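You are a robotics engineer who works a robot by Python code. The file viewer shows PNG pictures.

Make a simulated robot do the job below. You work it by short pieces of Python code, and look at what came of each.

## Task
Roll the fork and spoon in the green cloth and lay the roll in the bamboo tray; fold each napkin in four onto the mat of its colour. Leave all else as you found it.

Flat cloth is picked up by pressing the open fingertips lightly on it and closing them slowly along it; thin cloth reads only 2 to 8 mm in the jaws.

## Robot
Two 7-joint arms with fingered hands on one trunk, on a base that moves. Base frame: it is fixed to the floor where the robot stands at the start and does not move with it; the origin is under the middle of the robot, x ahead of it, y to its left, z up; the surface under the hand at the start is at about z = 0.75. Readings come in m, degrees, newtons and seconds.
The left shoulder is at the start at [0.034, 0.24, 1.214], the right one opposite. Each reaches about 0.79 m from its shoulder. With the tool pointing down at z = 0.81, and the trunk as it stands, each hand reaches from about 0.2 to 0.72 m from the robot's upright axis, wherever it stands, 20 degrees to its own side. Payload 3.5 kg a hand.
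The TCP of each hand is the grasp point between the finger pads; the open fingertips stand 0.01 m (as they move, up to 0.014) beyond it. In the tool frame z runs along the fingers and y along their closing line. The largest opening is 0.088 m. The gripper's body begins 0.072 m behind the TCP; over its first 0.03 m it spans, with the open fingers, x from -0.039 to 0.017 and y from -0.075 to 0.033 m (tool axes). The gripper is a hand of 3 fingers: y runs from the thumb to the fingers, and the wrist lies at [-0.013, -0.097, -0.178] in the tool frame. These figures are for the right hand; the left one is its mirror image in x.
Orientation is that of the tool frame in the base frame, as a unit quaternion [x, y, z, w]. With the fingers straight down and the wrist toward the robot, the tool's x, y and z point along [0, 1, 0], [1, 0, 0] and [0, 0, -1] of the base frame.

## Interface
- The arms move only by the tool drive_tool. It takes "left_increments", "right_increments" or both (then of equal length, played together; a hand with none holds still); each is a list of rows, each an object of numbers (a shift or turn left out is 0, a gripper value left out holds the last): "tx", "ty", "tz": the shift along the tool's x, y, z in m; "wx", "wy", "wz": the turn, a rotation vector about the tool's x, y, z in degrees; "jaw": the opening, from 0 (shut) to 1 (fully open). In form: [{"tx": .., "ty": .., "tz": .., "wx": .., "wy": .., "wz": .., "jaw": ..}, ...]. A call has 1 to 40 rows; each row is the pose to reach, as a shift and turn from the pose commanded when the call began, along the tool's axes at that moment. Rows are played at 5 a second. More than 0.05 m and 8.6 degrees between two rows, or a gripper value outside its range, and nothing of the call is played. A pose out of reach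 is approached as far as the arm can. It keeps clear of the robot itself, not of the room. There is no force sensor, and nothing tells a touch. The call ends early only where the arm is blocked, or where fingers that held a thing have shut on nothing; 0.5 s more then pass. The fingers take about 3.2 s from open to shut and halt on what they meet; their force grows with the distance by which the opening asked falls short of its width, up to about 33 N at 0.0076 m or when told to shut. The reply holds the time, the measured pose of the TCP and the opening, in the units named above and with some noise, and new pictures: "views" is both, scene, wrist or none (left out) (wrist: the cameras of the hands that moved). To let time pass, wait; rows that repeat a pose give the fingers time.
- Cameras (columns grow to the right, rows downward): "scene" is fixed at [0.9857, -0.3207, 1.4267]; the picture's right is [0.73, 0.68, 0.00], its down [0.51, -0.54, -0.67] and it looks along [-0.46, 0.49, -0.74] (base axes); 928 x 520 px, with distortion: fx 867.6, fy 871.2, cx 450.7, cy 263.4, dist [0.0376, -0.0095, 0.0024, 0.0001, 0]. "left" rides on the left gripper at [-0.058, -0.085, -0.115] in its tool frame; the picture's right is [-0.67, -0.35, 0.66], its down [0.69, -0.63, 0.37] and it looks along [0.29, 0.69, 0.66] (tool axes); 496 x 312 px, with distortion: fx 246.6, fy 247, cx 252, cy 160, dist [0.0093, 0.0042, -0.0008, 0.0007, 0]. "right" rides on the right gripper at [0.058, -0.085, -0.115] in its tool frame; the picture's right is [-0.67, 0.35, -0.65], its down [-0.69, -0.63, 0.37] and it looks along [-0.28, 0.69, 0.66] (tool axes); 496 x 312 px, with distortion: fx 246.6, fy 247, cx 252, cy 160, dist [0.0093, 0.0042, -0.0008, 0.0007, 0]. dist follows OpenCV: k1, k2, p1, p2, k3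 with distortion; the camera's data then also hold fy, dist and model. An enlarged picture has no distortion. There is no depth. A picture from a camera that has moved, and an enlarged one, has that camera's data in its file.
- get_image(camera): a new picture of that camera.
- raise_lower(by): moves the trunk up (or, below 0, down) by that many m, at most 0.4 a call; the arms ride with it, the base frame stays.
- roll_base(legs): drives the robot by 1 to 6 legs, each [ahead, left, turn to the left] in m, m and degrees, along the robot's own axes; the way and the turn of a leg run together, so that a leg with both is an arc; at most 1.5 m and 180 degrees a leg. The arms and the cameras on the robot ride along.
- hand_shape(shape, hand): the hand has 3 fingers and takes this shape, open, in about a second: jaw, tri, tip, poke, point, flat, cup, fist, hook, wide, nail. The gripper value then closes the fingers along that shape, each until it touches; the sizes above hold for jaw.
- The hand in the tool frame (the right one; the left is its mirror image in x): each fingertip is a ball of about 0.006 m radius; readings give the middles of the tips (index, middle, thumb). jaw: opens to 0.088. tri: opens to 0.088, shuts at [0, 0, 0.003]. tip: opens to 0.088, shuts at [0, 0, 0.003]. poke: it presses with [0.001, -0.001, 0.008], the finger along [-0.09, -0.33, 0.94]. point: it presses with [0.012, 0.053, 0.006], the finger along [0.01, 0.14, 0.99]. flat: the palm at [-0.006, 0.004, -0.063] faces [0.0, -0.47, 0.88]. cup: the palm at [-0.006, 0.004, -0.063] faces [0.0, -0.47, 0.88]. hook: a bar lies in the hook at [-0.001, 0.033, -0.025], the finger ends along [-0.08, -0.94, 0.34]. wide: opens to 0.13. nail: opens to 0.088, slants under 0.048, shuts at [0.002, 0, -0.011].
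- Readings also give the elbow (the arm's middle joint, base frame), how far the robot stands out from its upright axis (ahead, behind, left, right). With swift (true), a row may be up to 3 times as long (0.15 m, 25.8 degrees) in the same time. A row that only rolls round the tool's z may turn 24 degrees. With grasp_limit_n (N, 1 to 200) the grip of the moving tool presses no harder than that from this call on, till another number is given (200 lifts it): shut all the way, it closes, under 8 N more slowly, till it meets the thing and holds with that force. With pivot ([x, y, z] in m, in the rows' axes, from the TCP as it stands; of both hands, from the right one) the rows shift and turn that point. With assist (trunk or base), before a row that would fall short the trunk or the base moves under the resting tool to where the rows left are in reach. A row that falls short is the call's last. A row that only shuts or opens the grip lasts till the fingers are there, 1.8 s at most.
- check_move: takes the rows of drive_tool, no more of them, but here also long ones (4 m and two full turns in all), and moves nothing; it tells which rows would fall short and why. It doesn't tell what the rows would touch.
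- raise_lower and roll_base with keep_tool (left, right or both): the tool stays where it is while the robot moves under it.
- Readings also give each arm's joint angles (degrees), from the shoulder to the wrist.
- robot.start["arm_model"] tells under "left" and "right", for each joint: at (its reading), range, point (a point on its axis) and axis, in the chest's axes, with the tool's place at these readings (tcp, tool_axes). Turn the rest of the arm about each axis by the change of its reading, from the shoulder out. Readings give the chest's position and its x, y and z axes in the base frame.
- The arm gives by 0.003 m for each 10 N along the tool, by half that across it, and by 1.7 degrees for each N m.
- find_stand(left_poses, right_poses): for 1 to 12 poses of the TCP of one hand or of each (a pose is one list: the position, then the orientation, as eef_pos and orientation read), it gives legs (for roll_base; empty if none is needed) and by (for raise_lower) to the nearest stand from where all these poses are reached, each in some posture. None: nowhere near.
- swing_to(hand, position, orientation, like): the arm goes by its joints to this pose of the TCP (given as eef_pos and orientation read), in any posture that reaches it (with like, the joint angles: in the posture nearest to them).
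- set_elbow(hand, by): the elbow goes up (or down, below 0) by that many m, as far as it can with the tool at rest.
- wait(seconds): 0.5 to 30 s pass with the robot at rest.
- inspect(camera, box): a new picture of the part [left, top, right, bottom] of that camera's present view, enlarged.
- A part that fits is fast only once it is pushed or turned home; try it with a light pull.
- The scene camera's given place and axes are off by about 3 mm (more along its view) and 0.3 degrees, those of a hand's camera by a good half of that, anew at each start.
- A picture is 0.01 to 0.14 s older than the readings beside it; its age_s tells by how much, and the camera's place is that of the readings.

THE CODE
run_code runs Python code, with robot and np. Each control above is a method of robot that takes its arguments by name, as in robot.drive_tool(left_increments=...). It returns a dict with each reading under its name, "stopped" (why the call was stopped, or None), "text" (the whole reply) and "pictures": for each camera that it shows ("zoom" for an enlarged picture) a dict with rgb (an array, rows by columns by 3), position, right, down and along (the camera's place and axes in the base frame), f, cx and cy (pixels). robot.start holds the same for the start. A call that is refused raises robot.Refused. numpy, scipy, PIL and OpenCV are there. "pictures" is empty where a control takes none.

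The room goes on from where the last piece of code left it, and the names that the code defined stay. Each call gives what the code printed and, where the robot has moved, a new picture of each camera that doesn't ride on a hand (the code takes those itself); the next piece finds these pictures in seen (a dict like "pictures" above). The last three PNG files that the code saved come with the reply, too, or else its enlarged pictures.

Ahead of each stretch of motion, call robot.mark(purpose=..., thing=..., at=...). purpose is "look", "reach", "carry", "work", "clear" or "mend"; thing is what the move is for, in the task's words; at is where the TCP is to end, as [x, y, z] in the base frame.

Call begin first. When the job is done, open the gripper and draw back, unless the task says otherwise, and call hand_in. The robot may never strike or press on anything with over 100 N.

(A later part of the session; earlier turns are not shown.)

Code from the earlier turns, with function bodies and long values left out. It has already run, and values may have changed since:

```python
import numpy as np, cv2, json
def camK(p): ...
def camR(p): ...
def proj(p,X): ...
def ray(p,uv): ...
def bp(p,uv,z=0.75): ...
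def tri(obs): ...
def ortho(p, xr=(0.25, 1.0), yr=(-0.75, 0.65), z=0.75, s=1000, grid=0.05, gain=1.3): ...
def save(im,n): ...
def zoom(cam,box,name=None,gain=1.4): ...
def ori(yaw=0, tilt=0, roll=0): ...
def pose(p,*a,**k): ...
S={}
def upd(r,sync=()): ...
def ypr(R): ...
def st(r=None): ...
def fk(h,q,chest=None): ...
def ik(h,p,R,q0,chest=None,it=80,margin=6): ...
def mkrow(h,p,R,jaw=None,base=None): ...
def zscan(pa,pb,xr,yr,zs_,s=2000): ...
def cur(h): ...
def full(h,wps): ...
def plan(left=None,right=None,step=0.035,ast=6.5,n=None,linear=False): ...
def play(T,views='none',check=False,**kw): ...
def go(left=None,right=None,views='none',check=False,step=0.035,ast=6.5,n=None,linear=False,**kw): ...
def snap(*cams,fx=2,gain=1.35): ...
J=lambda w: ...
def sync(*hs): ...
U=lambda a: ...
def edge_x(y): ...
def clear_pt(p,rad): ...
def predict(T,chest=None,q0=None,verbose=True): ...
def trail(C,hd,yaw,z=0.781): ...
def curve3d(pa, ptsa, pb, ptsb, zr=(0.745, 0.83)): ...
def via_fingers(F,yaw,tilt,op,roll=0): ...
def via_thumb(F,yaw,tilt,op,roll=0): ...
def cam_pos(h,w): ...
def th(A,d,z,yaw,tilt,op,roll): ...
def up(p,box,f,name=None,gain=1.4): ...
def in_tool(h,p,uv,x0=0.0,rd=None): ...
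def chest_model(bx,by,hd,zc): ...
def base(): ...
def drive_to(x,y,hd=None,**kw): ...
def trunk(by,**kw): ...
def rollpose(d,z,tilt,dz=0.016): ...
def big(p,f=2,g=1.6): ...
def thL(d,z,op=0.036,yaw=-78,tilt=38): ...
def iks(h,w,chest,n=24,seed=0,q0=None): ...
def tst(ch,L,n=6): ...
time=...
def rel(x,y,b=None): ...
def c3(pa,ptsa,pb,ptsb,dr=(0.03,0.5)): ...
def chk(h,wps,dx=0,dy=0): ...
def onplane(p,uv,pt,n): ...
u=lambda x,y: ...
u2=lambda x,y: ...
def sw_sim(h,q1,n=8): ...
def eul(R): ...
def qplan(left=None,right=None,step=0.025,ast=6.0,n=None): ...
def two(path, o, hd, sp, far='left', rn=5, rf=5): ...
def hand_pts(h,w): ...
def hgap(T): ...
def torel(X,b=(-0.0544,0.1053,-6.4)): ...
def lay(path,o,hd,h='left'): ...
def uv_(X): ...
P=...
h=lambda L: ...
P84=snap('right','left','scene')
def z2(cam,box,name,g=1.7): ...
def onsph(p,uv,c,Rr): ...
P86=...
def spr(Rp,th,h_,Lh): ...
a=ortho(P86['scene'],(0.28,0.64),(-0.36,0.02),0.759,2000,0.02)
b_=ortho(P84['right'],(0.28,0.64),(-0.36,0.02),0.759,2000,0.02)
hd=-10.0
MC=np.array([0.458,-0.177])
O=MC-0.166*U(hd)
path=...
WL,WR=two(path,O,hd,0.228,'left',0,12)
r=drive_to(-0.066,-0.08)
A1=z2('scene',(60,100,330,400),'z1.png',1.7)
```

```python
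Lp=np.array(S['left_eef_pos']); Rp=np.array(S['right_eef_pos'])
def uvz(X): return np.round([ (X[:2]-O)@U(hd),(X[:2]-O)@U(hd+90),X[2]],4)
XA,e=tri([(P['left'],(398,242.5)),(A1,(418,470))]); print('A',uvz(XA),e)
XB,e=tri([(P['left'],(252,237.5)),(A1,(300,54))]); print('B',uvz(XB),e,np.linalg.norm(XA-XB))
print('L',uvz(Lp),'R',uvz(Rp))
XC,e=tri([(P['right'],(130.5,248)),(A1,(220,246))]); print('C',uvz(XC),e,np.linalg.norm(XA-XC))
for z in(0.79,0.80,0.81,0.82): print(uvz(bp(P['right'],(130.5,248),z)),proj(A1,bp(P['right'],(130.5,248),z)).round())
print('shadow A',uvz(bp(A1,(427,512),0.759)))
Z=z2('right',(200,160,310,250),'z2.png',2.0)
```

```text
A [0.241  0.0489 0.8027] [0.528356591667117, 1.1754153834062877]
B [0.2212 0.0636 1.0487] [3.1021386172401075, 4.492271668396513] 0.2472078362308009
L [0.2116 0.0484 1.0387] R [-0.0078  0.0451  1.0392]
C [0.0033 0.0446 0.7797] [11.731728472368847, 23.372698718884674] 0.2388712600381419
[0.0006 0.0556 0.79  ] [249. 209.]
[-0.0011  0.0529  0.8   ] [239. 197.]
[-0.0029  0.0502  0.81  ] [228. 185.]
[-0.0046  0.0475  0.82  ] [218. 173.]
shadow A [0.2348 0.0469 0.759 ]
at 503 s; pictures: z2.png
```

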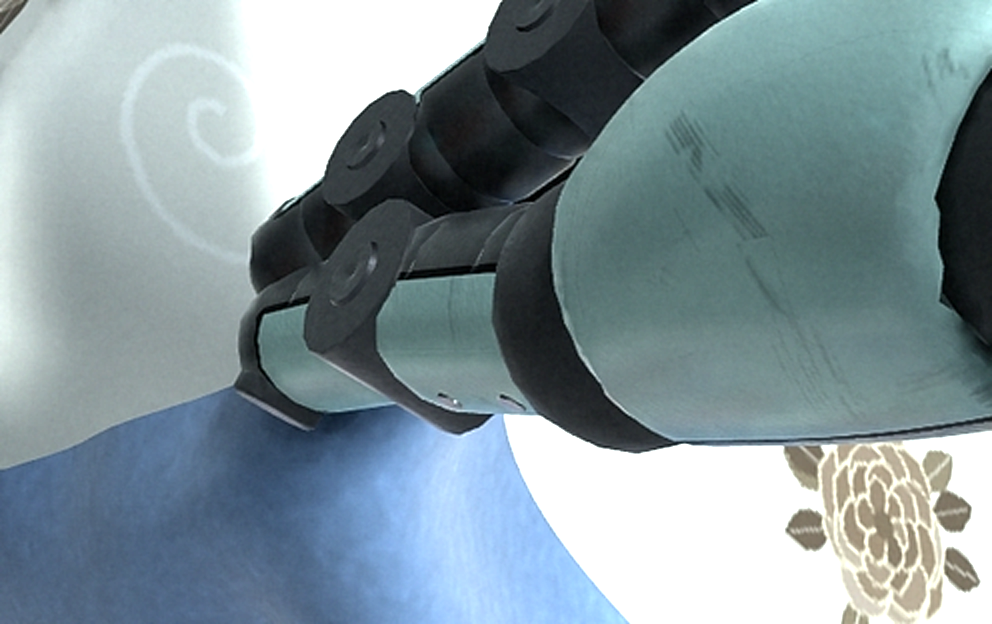

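```python
O2=O-0.010*U(hd)
path=[(0.088,1.028,0),(0.098,1.012,0),(0.076,0.995,0),(0.04,0.979,3),(-0.004,0.962,6),(-0.045,0.926,8),(-0.074,0.882,4)]
WL,WR=two(path,O2,hd,0.224,'left',2,10)
T=plan(WL,WR,step=0.018); r=play(T,check=True); predict(T); print(hgap(T).min())
WL2,WR2=two(path+[(-0.04,0.865,-6),(-0.006,0.84,-16),(0.02,0.805,-24),(0.035,0.779,-28)],O2,hd,0.224,'left',2,10)
r=play(plan(WL2,WR2,step=0.025),check=True)
```

```text
every row is in reach | rows 20
left min clear 0.210 row 19 elb [0.308 0.048 1.025] ikerr 0.0003 elbow angle 54..76 qend [ 76.   7. -38.  54.  89. -86. -24.] elb end [0.308 0.048 1.025]
right min clear 0.235 row 15 elb [ 0.146 -0.55   1.022] ikerr 0.0003 elbow angle 115..131 qend [ 46.  57. -43. 130. 100. -73.   1.] elb end [ 0.108 -0.567  1.005]
0.103
every row is in reach | rows 23
at 503 s; pictures: scene
```

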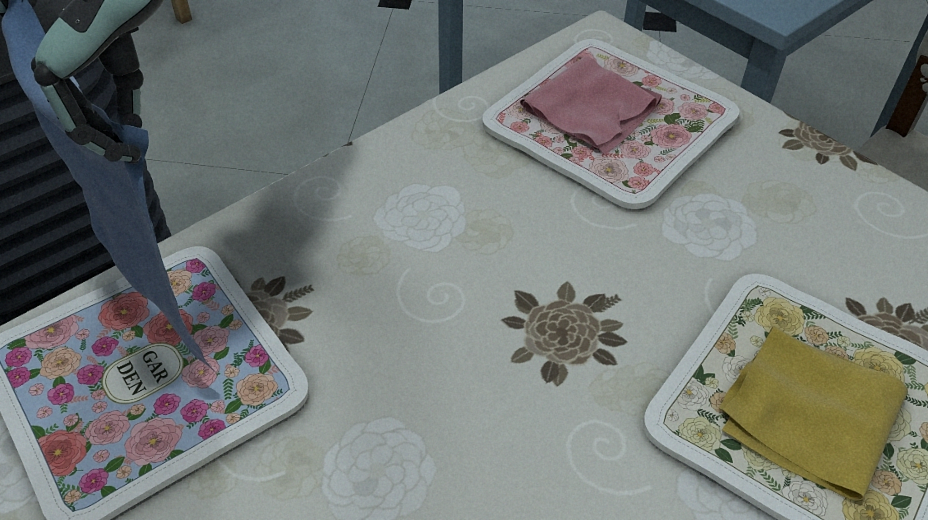

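```python
robot.mark(purpose='work',thing='blue napkin',at=[float(x) for x in WL[-1][:3]])
r=play(T); st(r); time.sleep(1.0)
P91=snap('right','left','scene')
A1=z2('scene',(0,180,330,480),'z1.png',1.6)
```

```text
left [ 0.4936 -0.2583  0.881 ] ytr [-99.8  -4.2  10.1] w 0.0 err mm [ 1.2 -0.1 -1. ] elb [0.308, 0.052, 1.026] q [76.4, 8.0, -38.7, 55.8, 89.2, -85.5, -22.8]
right [ 0.2736 -0.2193  0.8815] ytr [79.7  4.2 -2. ] w 0.0 err mm [ 1.8  0.  -0.5] elb [0.108, -0.567, 1.006] q [46.1, 57.2, -42.8, 130.4, 99.4, -72.9, 1.7]
t 508.4 base [-0.0713, -0.0808, -7.9] chest [-0.049, -0.0871, 1.1305] trunk [-0.208, 0.246]
at 508 s; pictures: scene, right.png, left.png, z1.png
```

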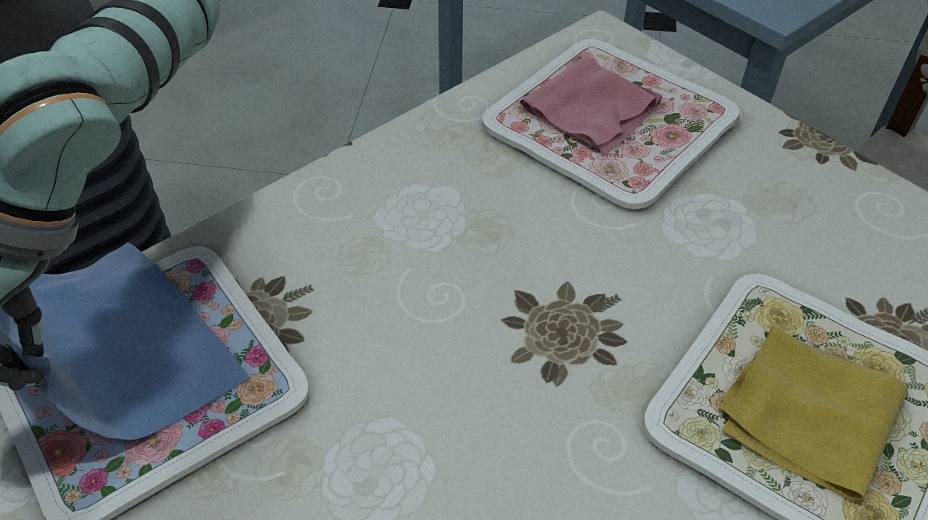

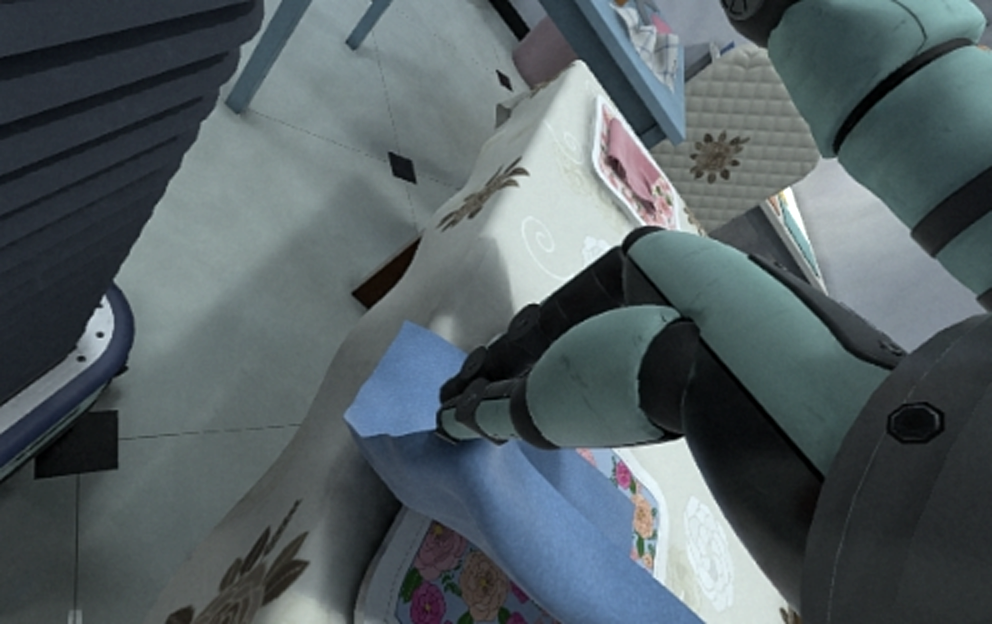

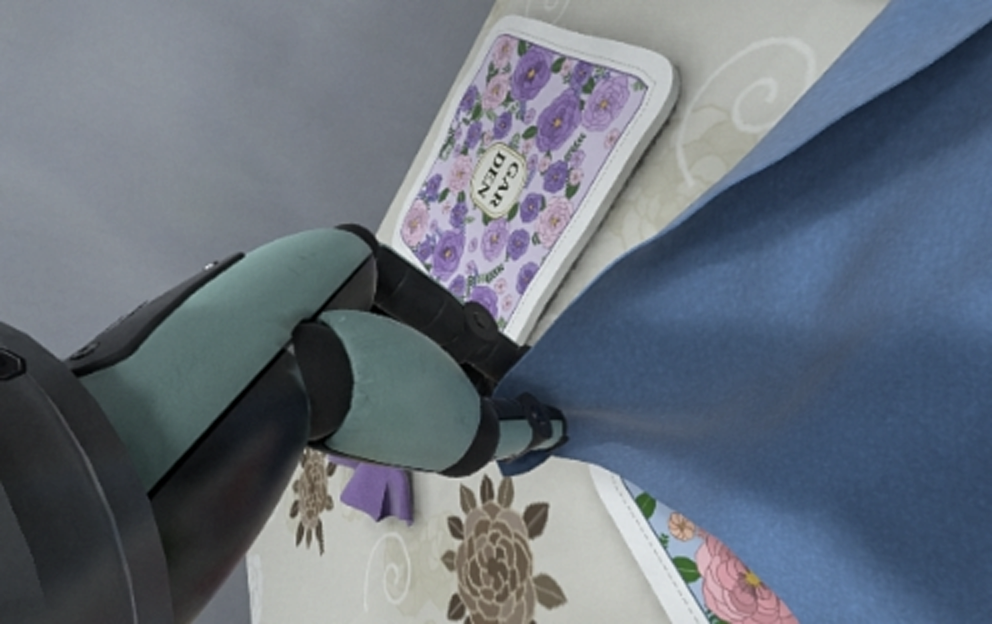

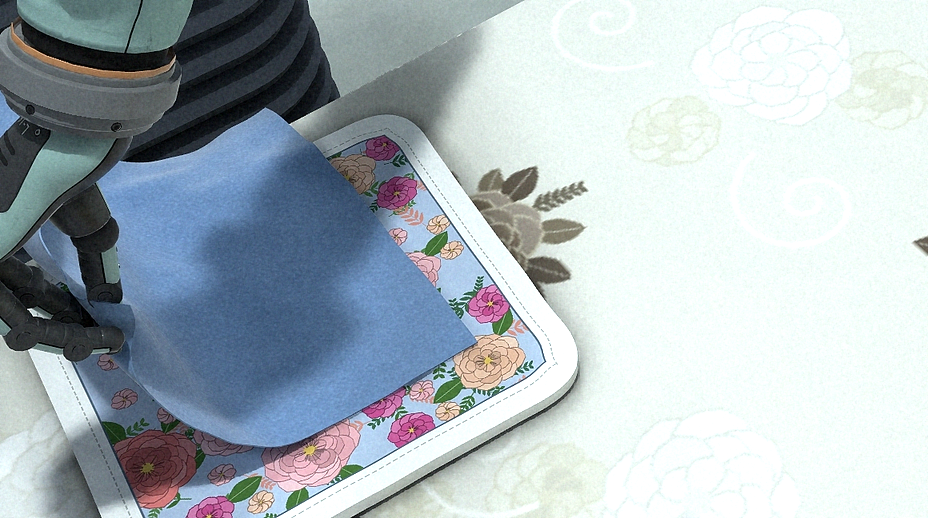

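```python
for n_,uv in [('A',(477,341)),('edge',(400,246)),('edge',(330,163)),('C',(268,108)),('far side',(400,385)),('far side',(330,425))]:
    print(n_,uvz(bp(A1,uv,0.761)))
print('C tri',[ (uvz(X),e) for X,e in [tri([(A1,(268,108)),(P['right'],(203,160))])]])
print('L',uvz(np.array(S['left_eef_pos'])),'R',uvz(np.array(S['right_eef_pos'])))
print('near side',[uvz(bp(P['right'],np.array(uv)/2,0.755)) for uv in[(380,365),(345,415)]])
```

```text
A [0.233 0.077 0.761]
edge [0.1501 0.0731 0.761 ]
edge [0.0692 0.0679 0.761 ]
C [0.0054 0.0567 0.761 ]
far side [0.2335 0.032  0.761 ]
far side [ 0.234  -0.0071  0.761 ]
C tri [(array([-0.0116,  0.0586,  0.7441]), [1.5284283874263032, 0.7052957521257913])]
L [ 0.2152 -0.0739  0.881 ] R [-0.0083 -0.0737  0.8815]
near side [array([-0.0106,  0.0079,  0.755 ]), array([-0.0101, -0.0307,  0.755 ])]
at 508 s; pictures: none, as the robot has not moved
```

```python
hd3=-6.5; O3=O-0.010*U(hd)+0.066*U(hd+90)
path=[(-0.105,0.864,-6),(-0.069,0.838,-16),(-0.039,0.803,-24),(-0.021,0.779,-28)]
WL,WR=two(path,O3,hd3,0.225,'left',2,10)
relz=[(-0.016,0.781,-28,J(.01)),(-0.009,0.788,-28,J(.034)),(-0.001,0.805,-26,J(.044)),(0.007,0.85,-15,J(.05))]
WL2,WR2=two(path+relz,O3,hd3,0.225,'left',2,10)
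r=play(plan(WL2,WR2,step=0.02),check=True)
T=plan(WL,WR,step=0.016); predict(T); print(hgap(T).min())
if 'every row is in reach' in r['text']:
    robot.mark(purpose='work',thing='blue napkin',at=[float(x) for x in WL[-1][:3]])
    r=play(T); st(r); time.sleep(0.5)
    P92=snap('right','left','scene')
    A1=z2('scene',(0,200,330,480),'z1.png',1.6)
```

```text
every row is in reach | rows 17
left min clear 0.086 row 11 elb [0.265 0.146 0.929] ikerr 0.0000 elbow angle 51..65 qend [ 51.  16. -16.  51. 115. -81. -70.] elb end [0.265 0.146 0.929]
right min clear 0.178 row 11 elb [ 0.238 -0.385  0.994] ikerr 0.0000 elbow angle 100..129 qend [ 70.  20. -74. 100.  90. -97.  29.] elb end [ 0.238 -0.385  0.994]
0.108
left [ 0.5187 -0.1277  0.7778] ytr [-96.6  27.8  10. ] w 0.0 err mm [ 1.4  0.1 -1.2] elb [0.263, 0.146, 0.929] q [51.6, 16.1, -16.2, 51.1, 114.0, -81.6, -70.0]
right [ 0.2954 -0.1021  0.7777] ytr [ 83.6 -27.9  -1.8] w 0.0 err mm [ 1.6  0.2 -1.3] elb [0.236, -0.385, 0.996] q [70.2, 20.8, -74.0, 100.0, 90.3, -97.0, 28.7]
t 512.0 base [-0.0713, -0.0808, -7.9] chest [-0.0484, -0.0856, 1.1301] trunk [-0.208, 0.246]
at 512 s; pictures: scene, right.png, left.png, z1.png
```

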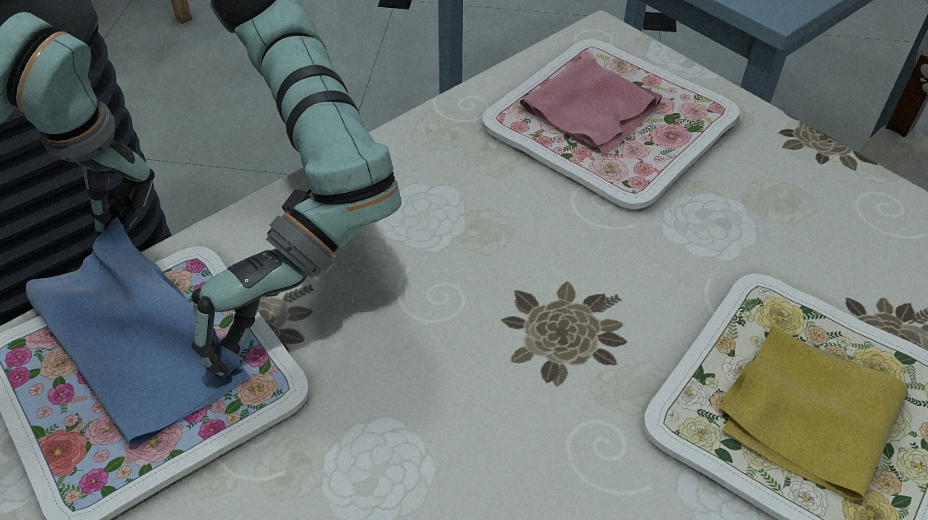

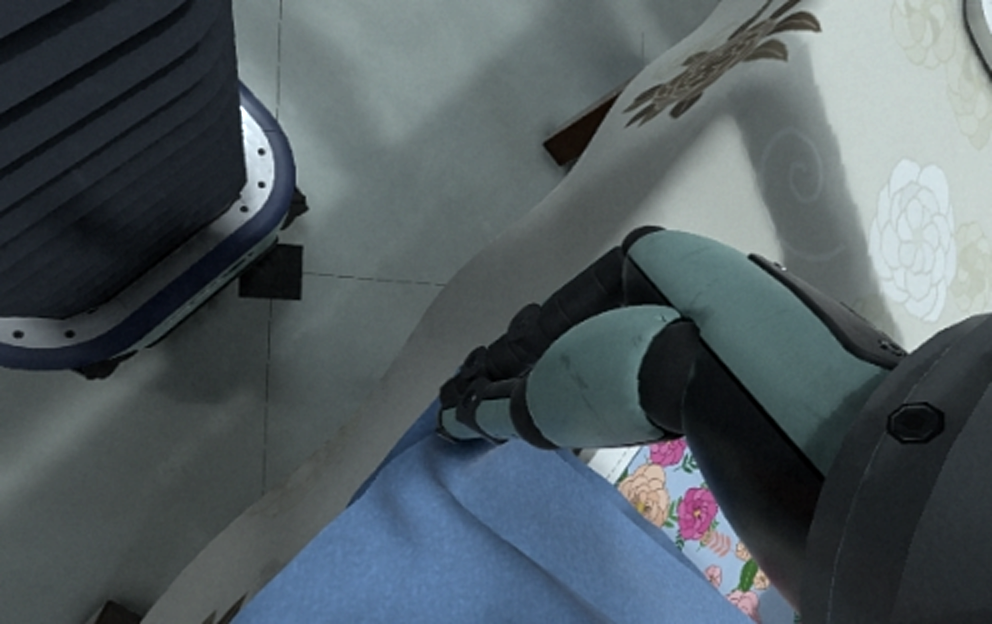

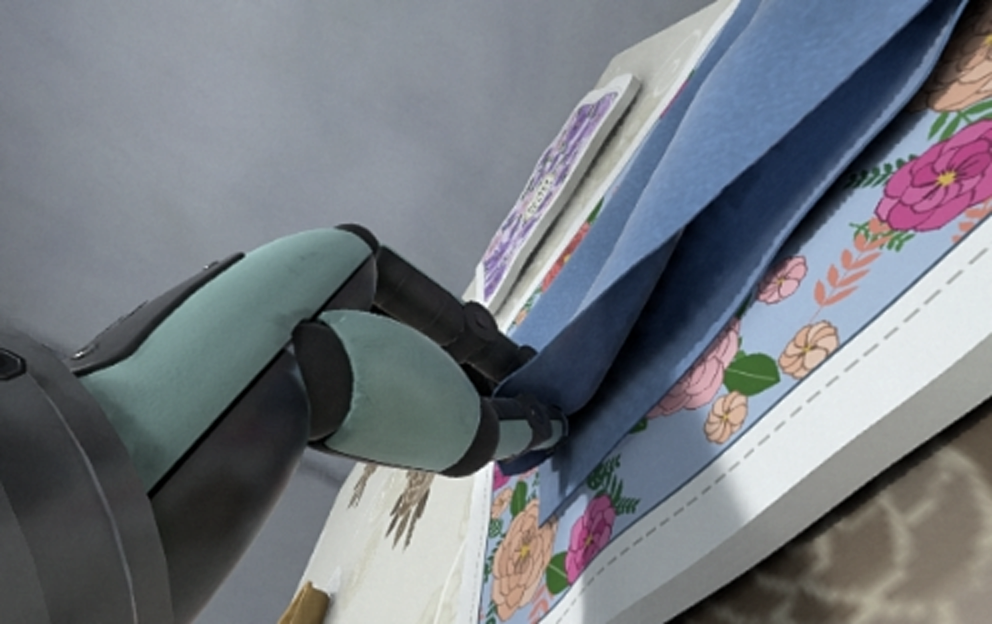

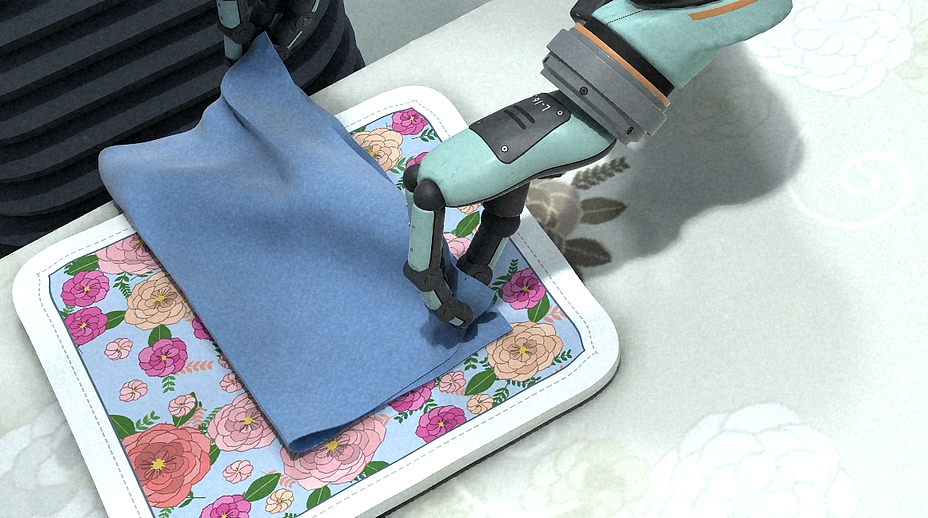

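```python
for n_,uv,z in [('A',(512,330),0.761),('crease far',(288,445),0.766),('crease mid',(195,318),0.765),('crease',(125,215),0.765),('crease near',(99,160),0.765),('B tip',(494,297),0.785),('top edge',(380,170),0.775),('top edge',(320,105),0.78),('D',(264,32),0.785)]:
    print(n_,uvz(bp(A1,uv,z)))
print('L',uvz(np.array(S['left_eef_pos'])),'R',uvz(np.array(S['right_eef_pos'])))
print(tri([(A1,(494,297)),(P['left'],(252,237.5))]))
```

```text
A [0.2341 0.0769 0.761 ]
crease far [ 0.2326 -0.0379  0.766 ]
crease mid [ 0.1366 -0.0459  0.765 ]
crease [ 0.0516 -0.0509  0.765 ]
crease near [ 0.0059 -0.049   0.765 ]
B tip [0.2289 0.0746 0.785 ]
top edge [0.1121 0.067  0.775 ]
top edge [0.0547 0.06   0.78  ]
D [-0.011   0.0569  0.785 ]
L [0.2172 0.0591 0.7778] R [-0.0071  0.0455  0.7777]
(array([ 0.531 , -0.1119,  0.7797]), [3.9776322415601446, 3.54448048046162])
at 512 s; pictures: none, as the robot has not moved
```

```python
WL,WR=two(relz,O3,hd3,0.225,'left',2,10)
WL+=[(0.49,-0.04,0.895,-62,22,5,J(0.065)),(0.44,0.01,0.90,-30,32,0,J(0.08))]
WR+=[(0.33,-0.17,0.90,62,0,0,J(0.05)),(0.40,-0.28,0.95,40,12,0,J(0.05))]
T=plan(WL,WR,step=[0.006,0.006,0.01,0.02,0.035,0.04],n=[2,4,2,2,0,0]); r=play(T,check=True); predict(T); print(hgap(T))
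if 'every row is in reach' in r['text'] and hgap(T).min()>0.035:
    robot.mark(purpose='clear',thing='blue napkin',at=[0.44,0.01,0.90])
    r=play(T); st(r); time.sleep(0.5)
    P93=snap('right','left','scene')
    A1=z2('scene',(0,200,330,480),'z1.png',1.6)
```

```text
every row is in reach | rows 23
left min clear 0.087 row 0 elb [0.265 0.148 0.927] ikerr 0.0002 elbow angle 51..131 qend [ 13.  25.  -9. 131.  39. -68.  28.] elb end [0.096 0.255 0.851]
right min clear 0.179 row 0 elb [ 0.24  -0.383  0.996] ikerr 0.0001 elbow angle 99..124 qend [ 49.  59. -32. 121.  84. -70.  33.] elb end [ 0.116 -0.575  1.026]
[0.12  0.12  0.12  0.12  0.12  0.12  0.12  0.12  0.117 0.114 0.115 0.118
 0.119 0.121 0.127 0.135 0.142 0.152 0.164 0.18  0.2   0.224 0.25 ]
left [0.4414 0.0097 0.8994] ytr [-29.9  31.9   0. ] w 0.0791 err mm [ 1.4 -0.3 -0.6] elb [0.092, 0.247, 0.848] q [13.2, 22.8, -7.8, 130.8, 39.6, -69.1, 26.3]
right [ 0.402  -0.2809  0.9489] ytr [40.1 11.8  0.3] w 0.0471 err mm [ 2.  -0.9 -1.1] elb [0.115, -0.574, 1.027] q [49.3, 59.3, -32.2, 120.3, 84.9, -69.6, 32.2]
t 517.3 base [-0.0713, -0.0808, -7.9] chest [-0.0496, -0.0859, 1.1303] trunk [-0.208, 0.246]
at 517 s; pictures: scene, right.png, left.png, z1.png
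```

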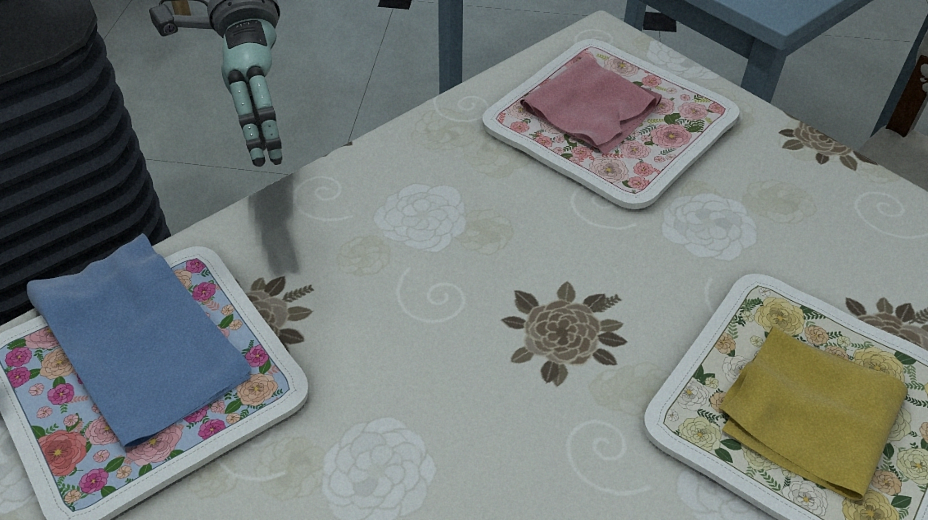

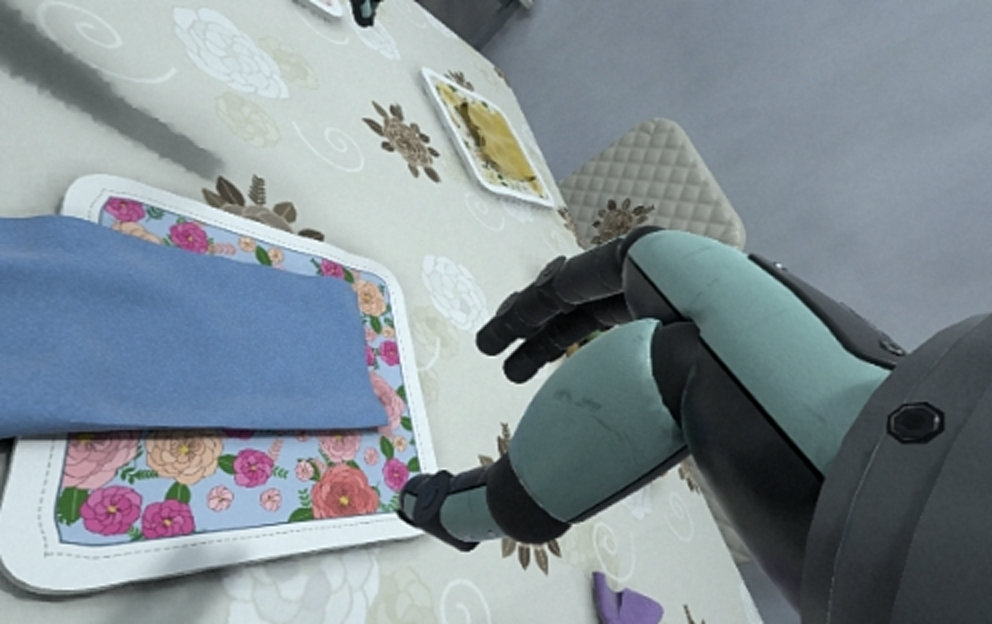

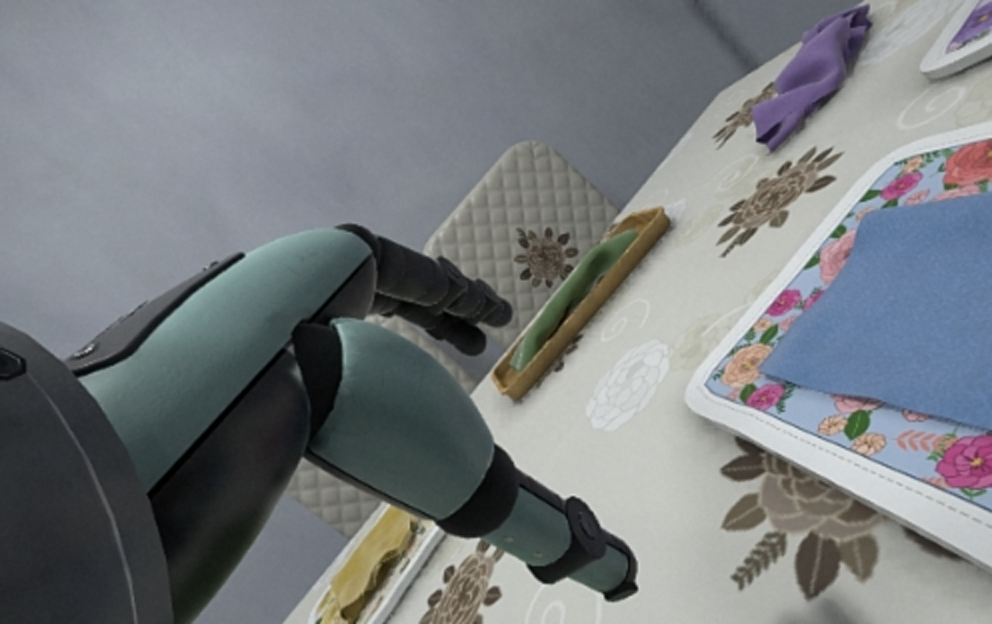

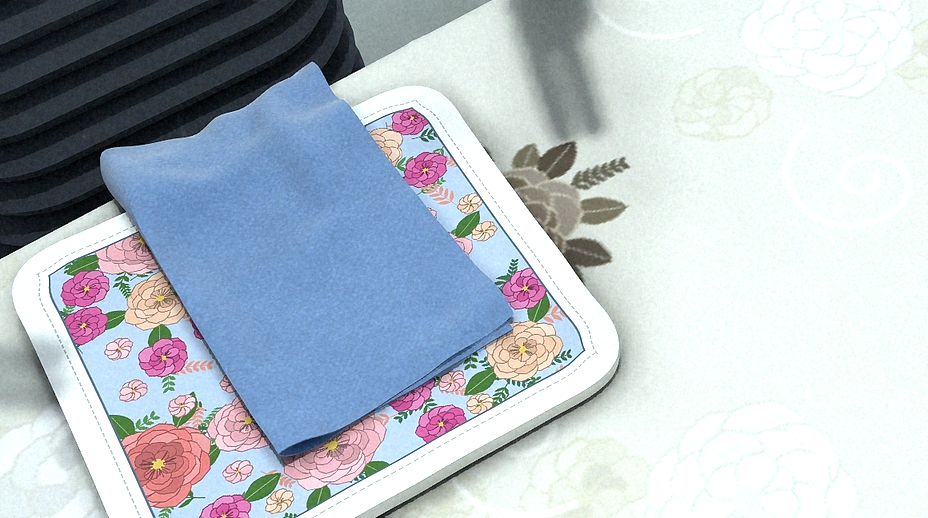

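```python
robot.mark(purpose='reach',thing='blue napkin',at=[0.285,-0.138,0.767])
r=drive_to(-0.137,-0.213); st(r)
E=O-0.011*U(hd)+0.008*U(hd+90); h2=-7.4; print(E)
pre=via_thumb((*(E-0.035*U(h2)),0.735),h2,42,0.08); print(np.round(pre,3))
WL=[(0.30,-0.128,0.865,-15,38,0,J(0.08)),(pre[0]-0.004,pre[1],0.805,h2,42,0,J(0.08)),pre]
T=plan(left=WL,step=0.028); r=play(T,check=True); predict(T)
P94=snap('right','left')
```

```text
left [ 0.3734 -0.124   0.9001] ytr [-30.   31.9   0.2] w 0.0791 err mm [0. 0. 0.] elb [0.025, 0.115, 0.848] q [13.2, 22.9, -7.8, 130.9, 39.7, -69.2, 26.3]
right [ 0.3341 -0.4147  0.9489] ytr [40.1 11.9  0.3] w 0.0471 err mm [0. 0. 0.] elb [0.047, -0.706, 1.028] q [49.3, 59.3, -32.2, 120.3, 84.9, -69.6, 32.2]
t 519.1 base [-0.138, -0.2145, -8.3] chest [-0.1177, -0.2198, 1.1304] trunk [-0.208, 0.246]
[ 0.2851 -0.1384]
[ 0.283 -0.138  0.767 -7.4   42.     0.     0.909]
every row is in reach | rows 8
left min clear 0.190 row 7 elb [-0.187 -0.063  0.868] ikerr 0.0022 elbow angle 119..138 qend [-25. -16. -15. 119.  -7. -11.  -6.] elb end [-0.187 -0.063  0.868]
at 519 s; pictures: scene, right.png, left.png
```

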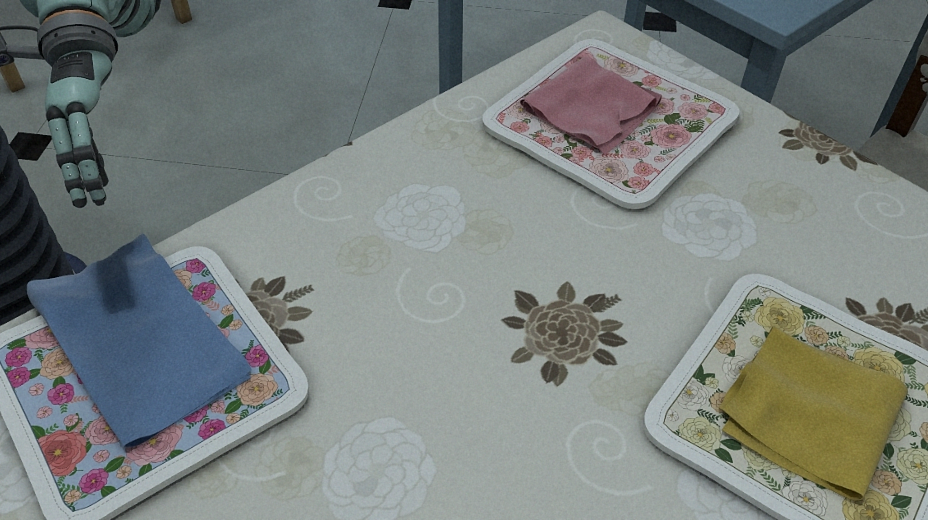

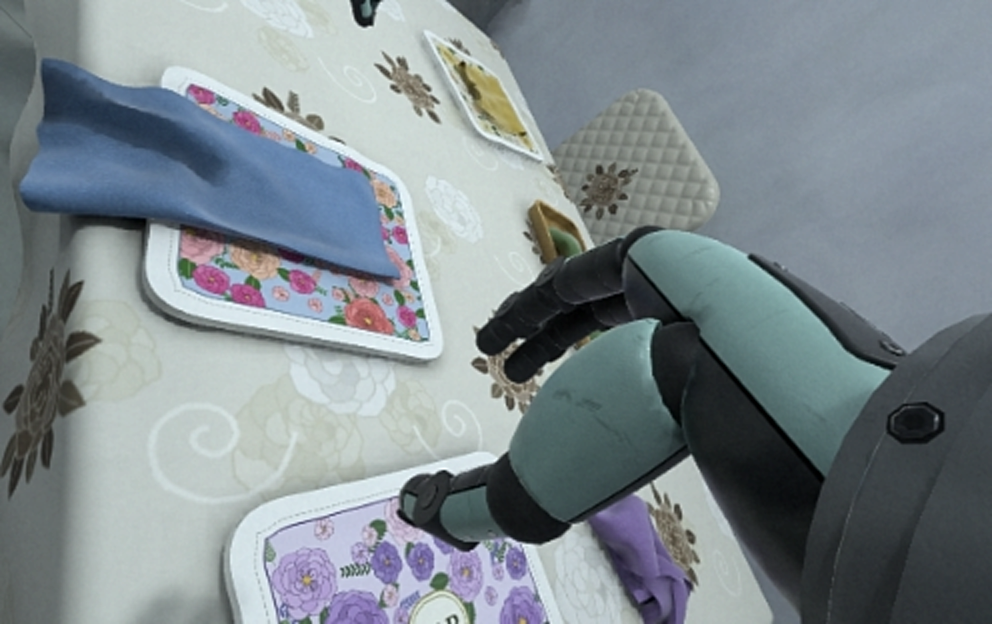

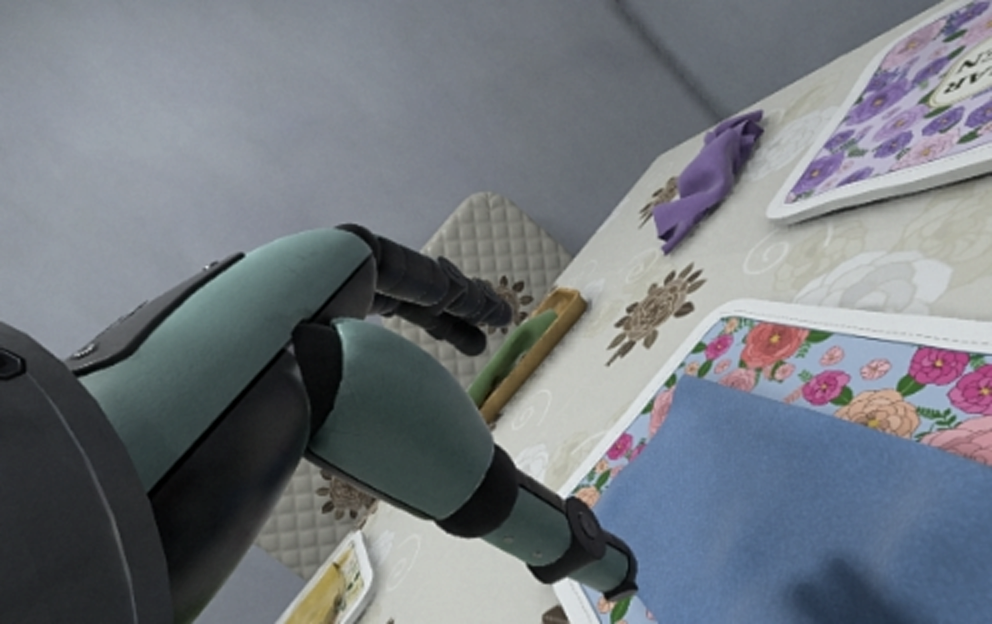

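```python
Z=z2('right',(0,15,130,125),'z1.png',1.6)
pts=c3(P['right'],h([(43,60),(42,90),(44,118),(37,132),(40,152),(28,170),(21,192),(30,209)]),A1,[(314,62),(295,72),(270,88),(240,108),(215,120),(195,133),(160,140),(125,146),(102,150),(100,170)],dr=(0.25,0.5))
print(np.array([uvz(X) for X in pts]))
for uv in[(355,72),(380,57),(60,232),(20,256),(440,27)]: print(bp(A1,uv,0.75).round(4))
```

```text
[22. 30.] [ 0.2958 -0.0766  0.748 ] 0.1
[21. 45.] [ 0.2936 -0.1024  0.746 ] 0.3
[22. 59.] [ 0.2927 -0.1256  0.7452] 0.2
[18. 66.] [ 0.2892 -0.1364  0.7427] 0.1
[20. 76.] [ 0.2883 -0.156   0.7467] 0.1
[14. 85.] [ 0.2812 -0.1757  0.751 ] 0.3
[10. 96.] [ 0.2771 -0.1932  0.7517] 0.1
[ 15. 104.] [ 0.2812 -0.1992  0.7457] 4.6
[[-0.0112  0.0707  0.748 ]
 [-0.0089  0.0449  0.746 ]
 [-0.0057  0.0219  0.7452]
 [-0.0073  0.0107  0.7427]
 [-0.0047 -0.0088  0.7467]
 [-0.0084 -0.0295  0.751 ]
 [-0.0093 -0.0474  0.7517]
 [-0.0043 -0.0525  0.7457]]
[ 0.3224 -0.0598  0.75  ]
[ 0.3229 -0.0429  0.75  ]
[ 0.3071 -0.2341  0.75  ]
[ 0.3067 -0.2563  0.75  ]
[ 0.3281 -0.0041  0.75  ]
at 519 s; pictures: z1.png
```

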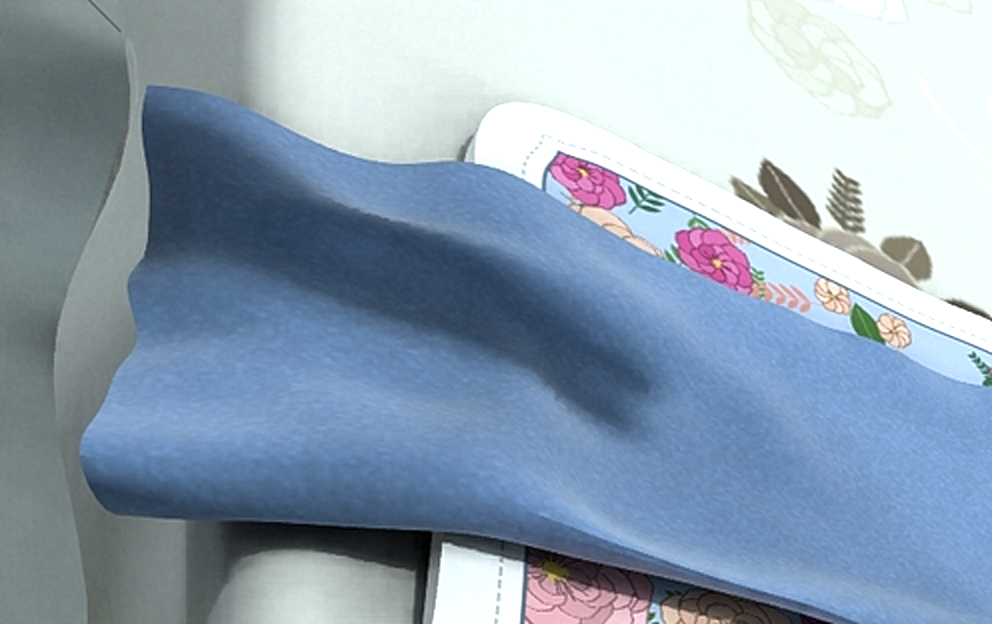

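```python
h2=-7.4; E=np.array([0.289,-0.1385])
def th(dx,z,op,tl=42): return via_thumb((*(E+dx*U(h2)),z),h2,tl,op)
WL=[(0.30,-0.130,0.865,-15,38,0,J(0.08)),th(-0.036,0.775,0.08),th(-0.034,0.736,0.08),th(-0.016,0.7225,0.08),th(0.0115,0.7215,0.08)]
T=plan(left=WL,step=[0.03,0.028,0.02,0.012,0.009]); r=play(T,check=True)
if 'every row is in reach' in r['text']:
    r=play(T); st(r)
    P95=snap('left')
    Z=z2('right',(0,0,130,125),'z1.png',1.6)
```

```text
every row is in reach | rows 14
left [ 0.3338 -0.1433  0.7538] ytr [-7.6 41.8  0.1] w 0.0817 err mm [ 0.6  0.9 -0.2] elb [-0.083, 0.07, 0.83] q [-3.8, 11.9, -28.6, 111.5, -48.1, -39.4, 74.4]
right [ 0.3346 -0.4133  0.9489] ytr [40.1 11.9  0.2] w 0.0471 err mm [0.5 1.4 0. ] elb [0.048, -0.705, 1.027] q [49.3, 59.1, -32.3, 120.1, 84.9, -69.6, 32.0]
t 523.0 base [-0.1379, -0.2144, -8.3] chest [-0.1181, -0.2184, 1.1308] trunk [-0.208, 0.246]
at 523 s; pictures: scene, left.png, z1.png
```

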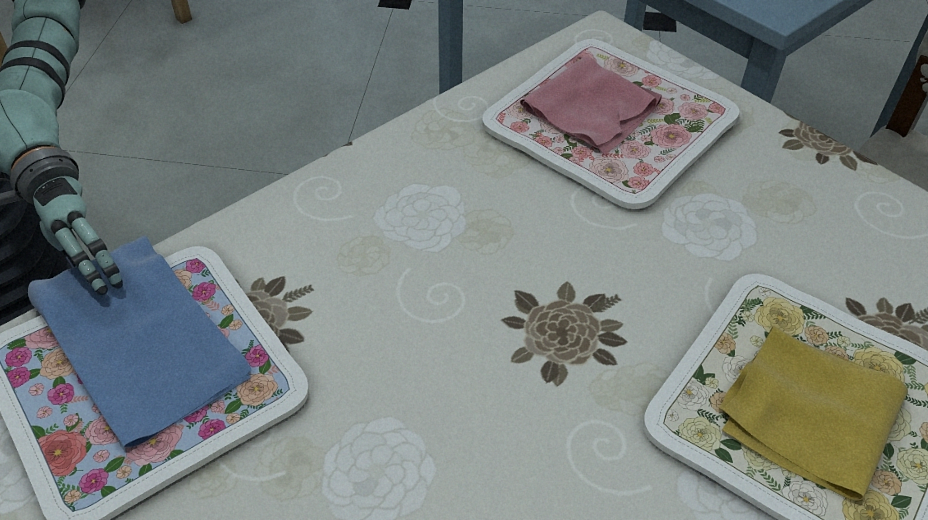

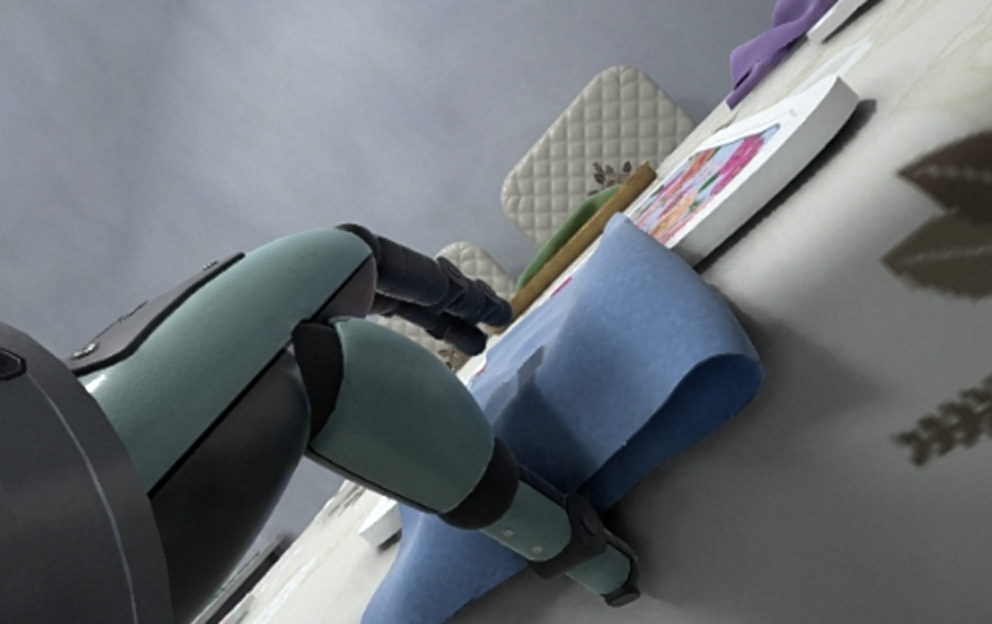

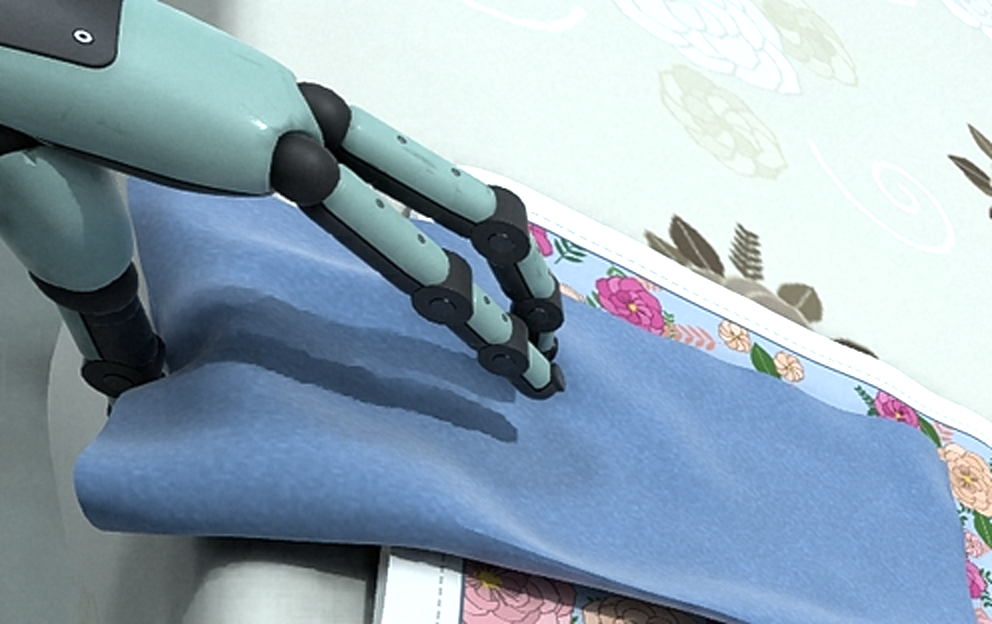

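```python
WL=[th(0.0105,0.75,0.06),th(0.016,0.776,0.014)]
w=WL[-1]; 
r=go(left=WL,n=[4,8],grasp_limit_n=12)
r=go(left=[(*w[:6],0)]); st(r)
robot.mark(purpose='work',thing='blue napkin',at=[0.505,-0.167,0.786])
Gp=np.array(w[:2])
r=go(left=[(*(Gp+0.012*U(h2)),0.815,h2,36,0,0)],step=0.013); st(r)
P96=snap('left')
Z=z2('right',(0,0,160,150),'z1.png',1.6)
A1=z2('scene',(0,200,330,480),'z2.png',1.6)
```

```text
left [ 0.314  -0.1408  0.7852] ytr [-7.6 41.9  0.2] w 0.0 err mm [ 0.7  0.9 -1.2] elb [-0.099, 0.076, 0.834] q [-6.8, 12.9, -29.9, 120.1, -42.4, -43.7, 68.7]
right [ 0.3348 -0.4134  0.9488] ytr [40.1 11.8  0.3] w 0.0471 err mm [ 0.7  1.3 -0.1] elb [0.048, -0.705, 1.027] q [49.2, 59.2, -32.3, 120.1, 84.9, -69.6, 32.0]
t 527.8 base [-0.1379, -0.2144, -8.3] chest [-0.1177, -0.2184, 1.1308] trunk [-0.208, 0.246]
left [ 0.3262 -0.1421  0.8143] ytr [-7.3 36.2  0. ] w 0.0 err mm [ 1.   1.1 -0.7] elb [-0.067, 0.075, 0.83] q [-1.1, 13.4, -28.8, 126.2, -21.6, -58.2, 58.6]
right [ 0.335  -0.4134  0.9487] ytr [40.1 11.8  0.3] w 0.0471 err mm [ 0.9  1.3 -0.2] elb [0.048, -0.706, 1.027] q [49.3, 59.2, -32.2, 120.2, 84.9, -69.6, 32.1]
t 528.8 base [-0.1379, -0.2144, -8.3] chest [-0.1172, -0.2185, 1.1305] trunk [-0.208, 0.246]
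at 529 s; pictures: scene, left.png, z1.png, z2.png
```

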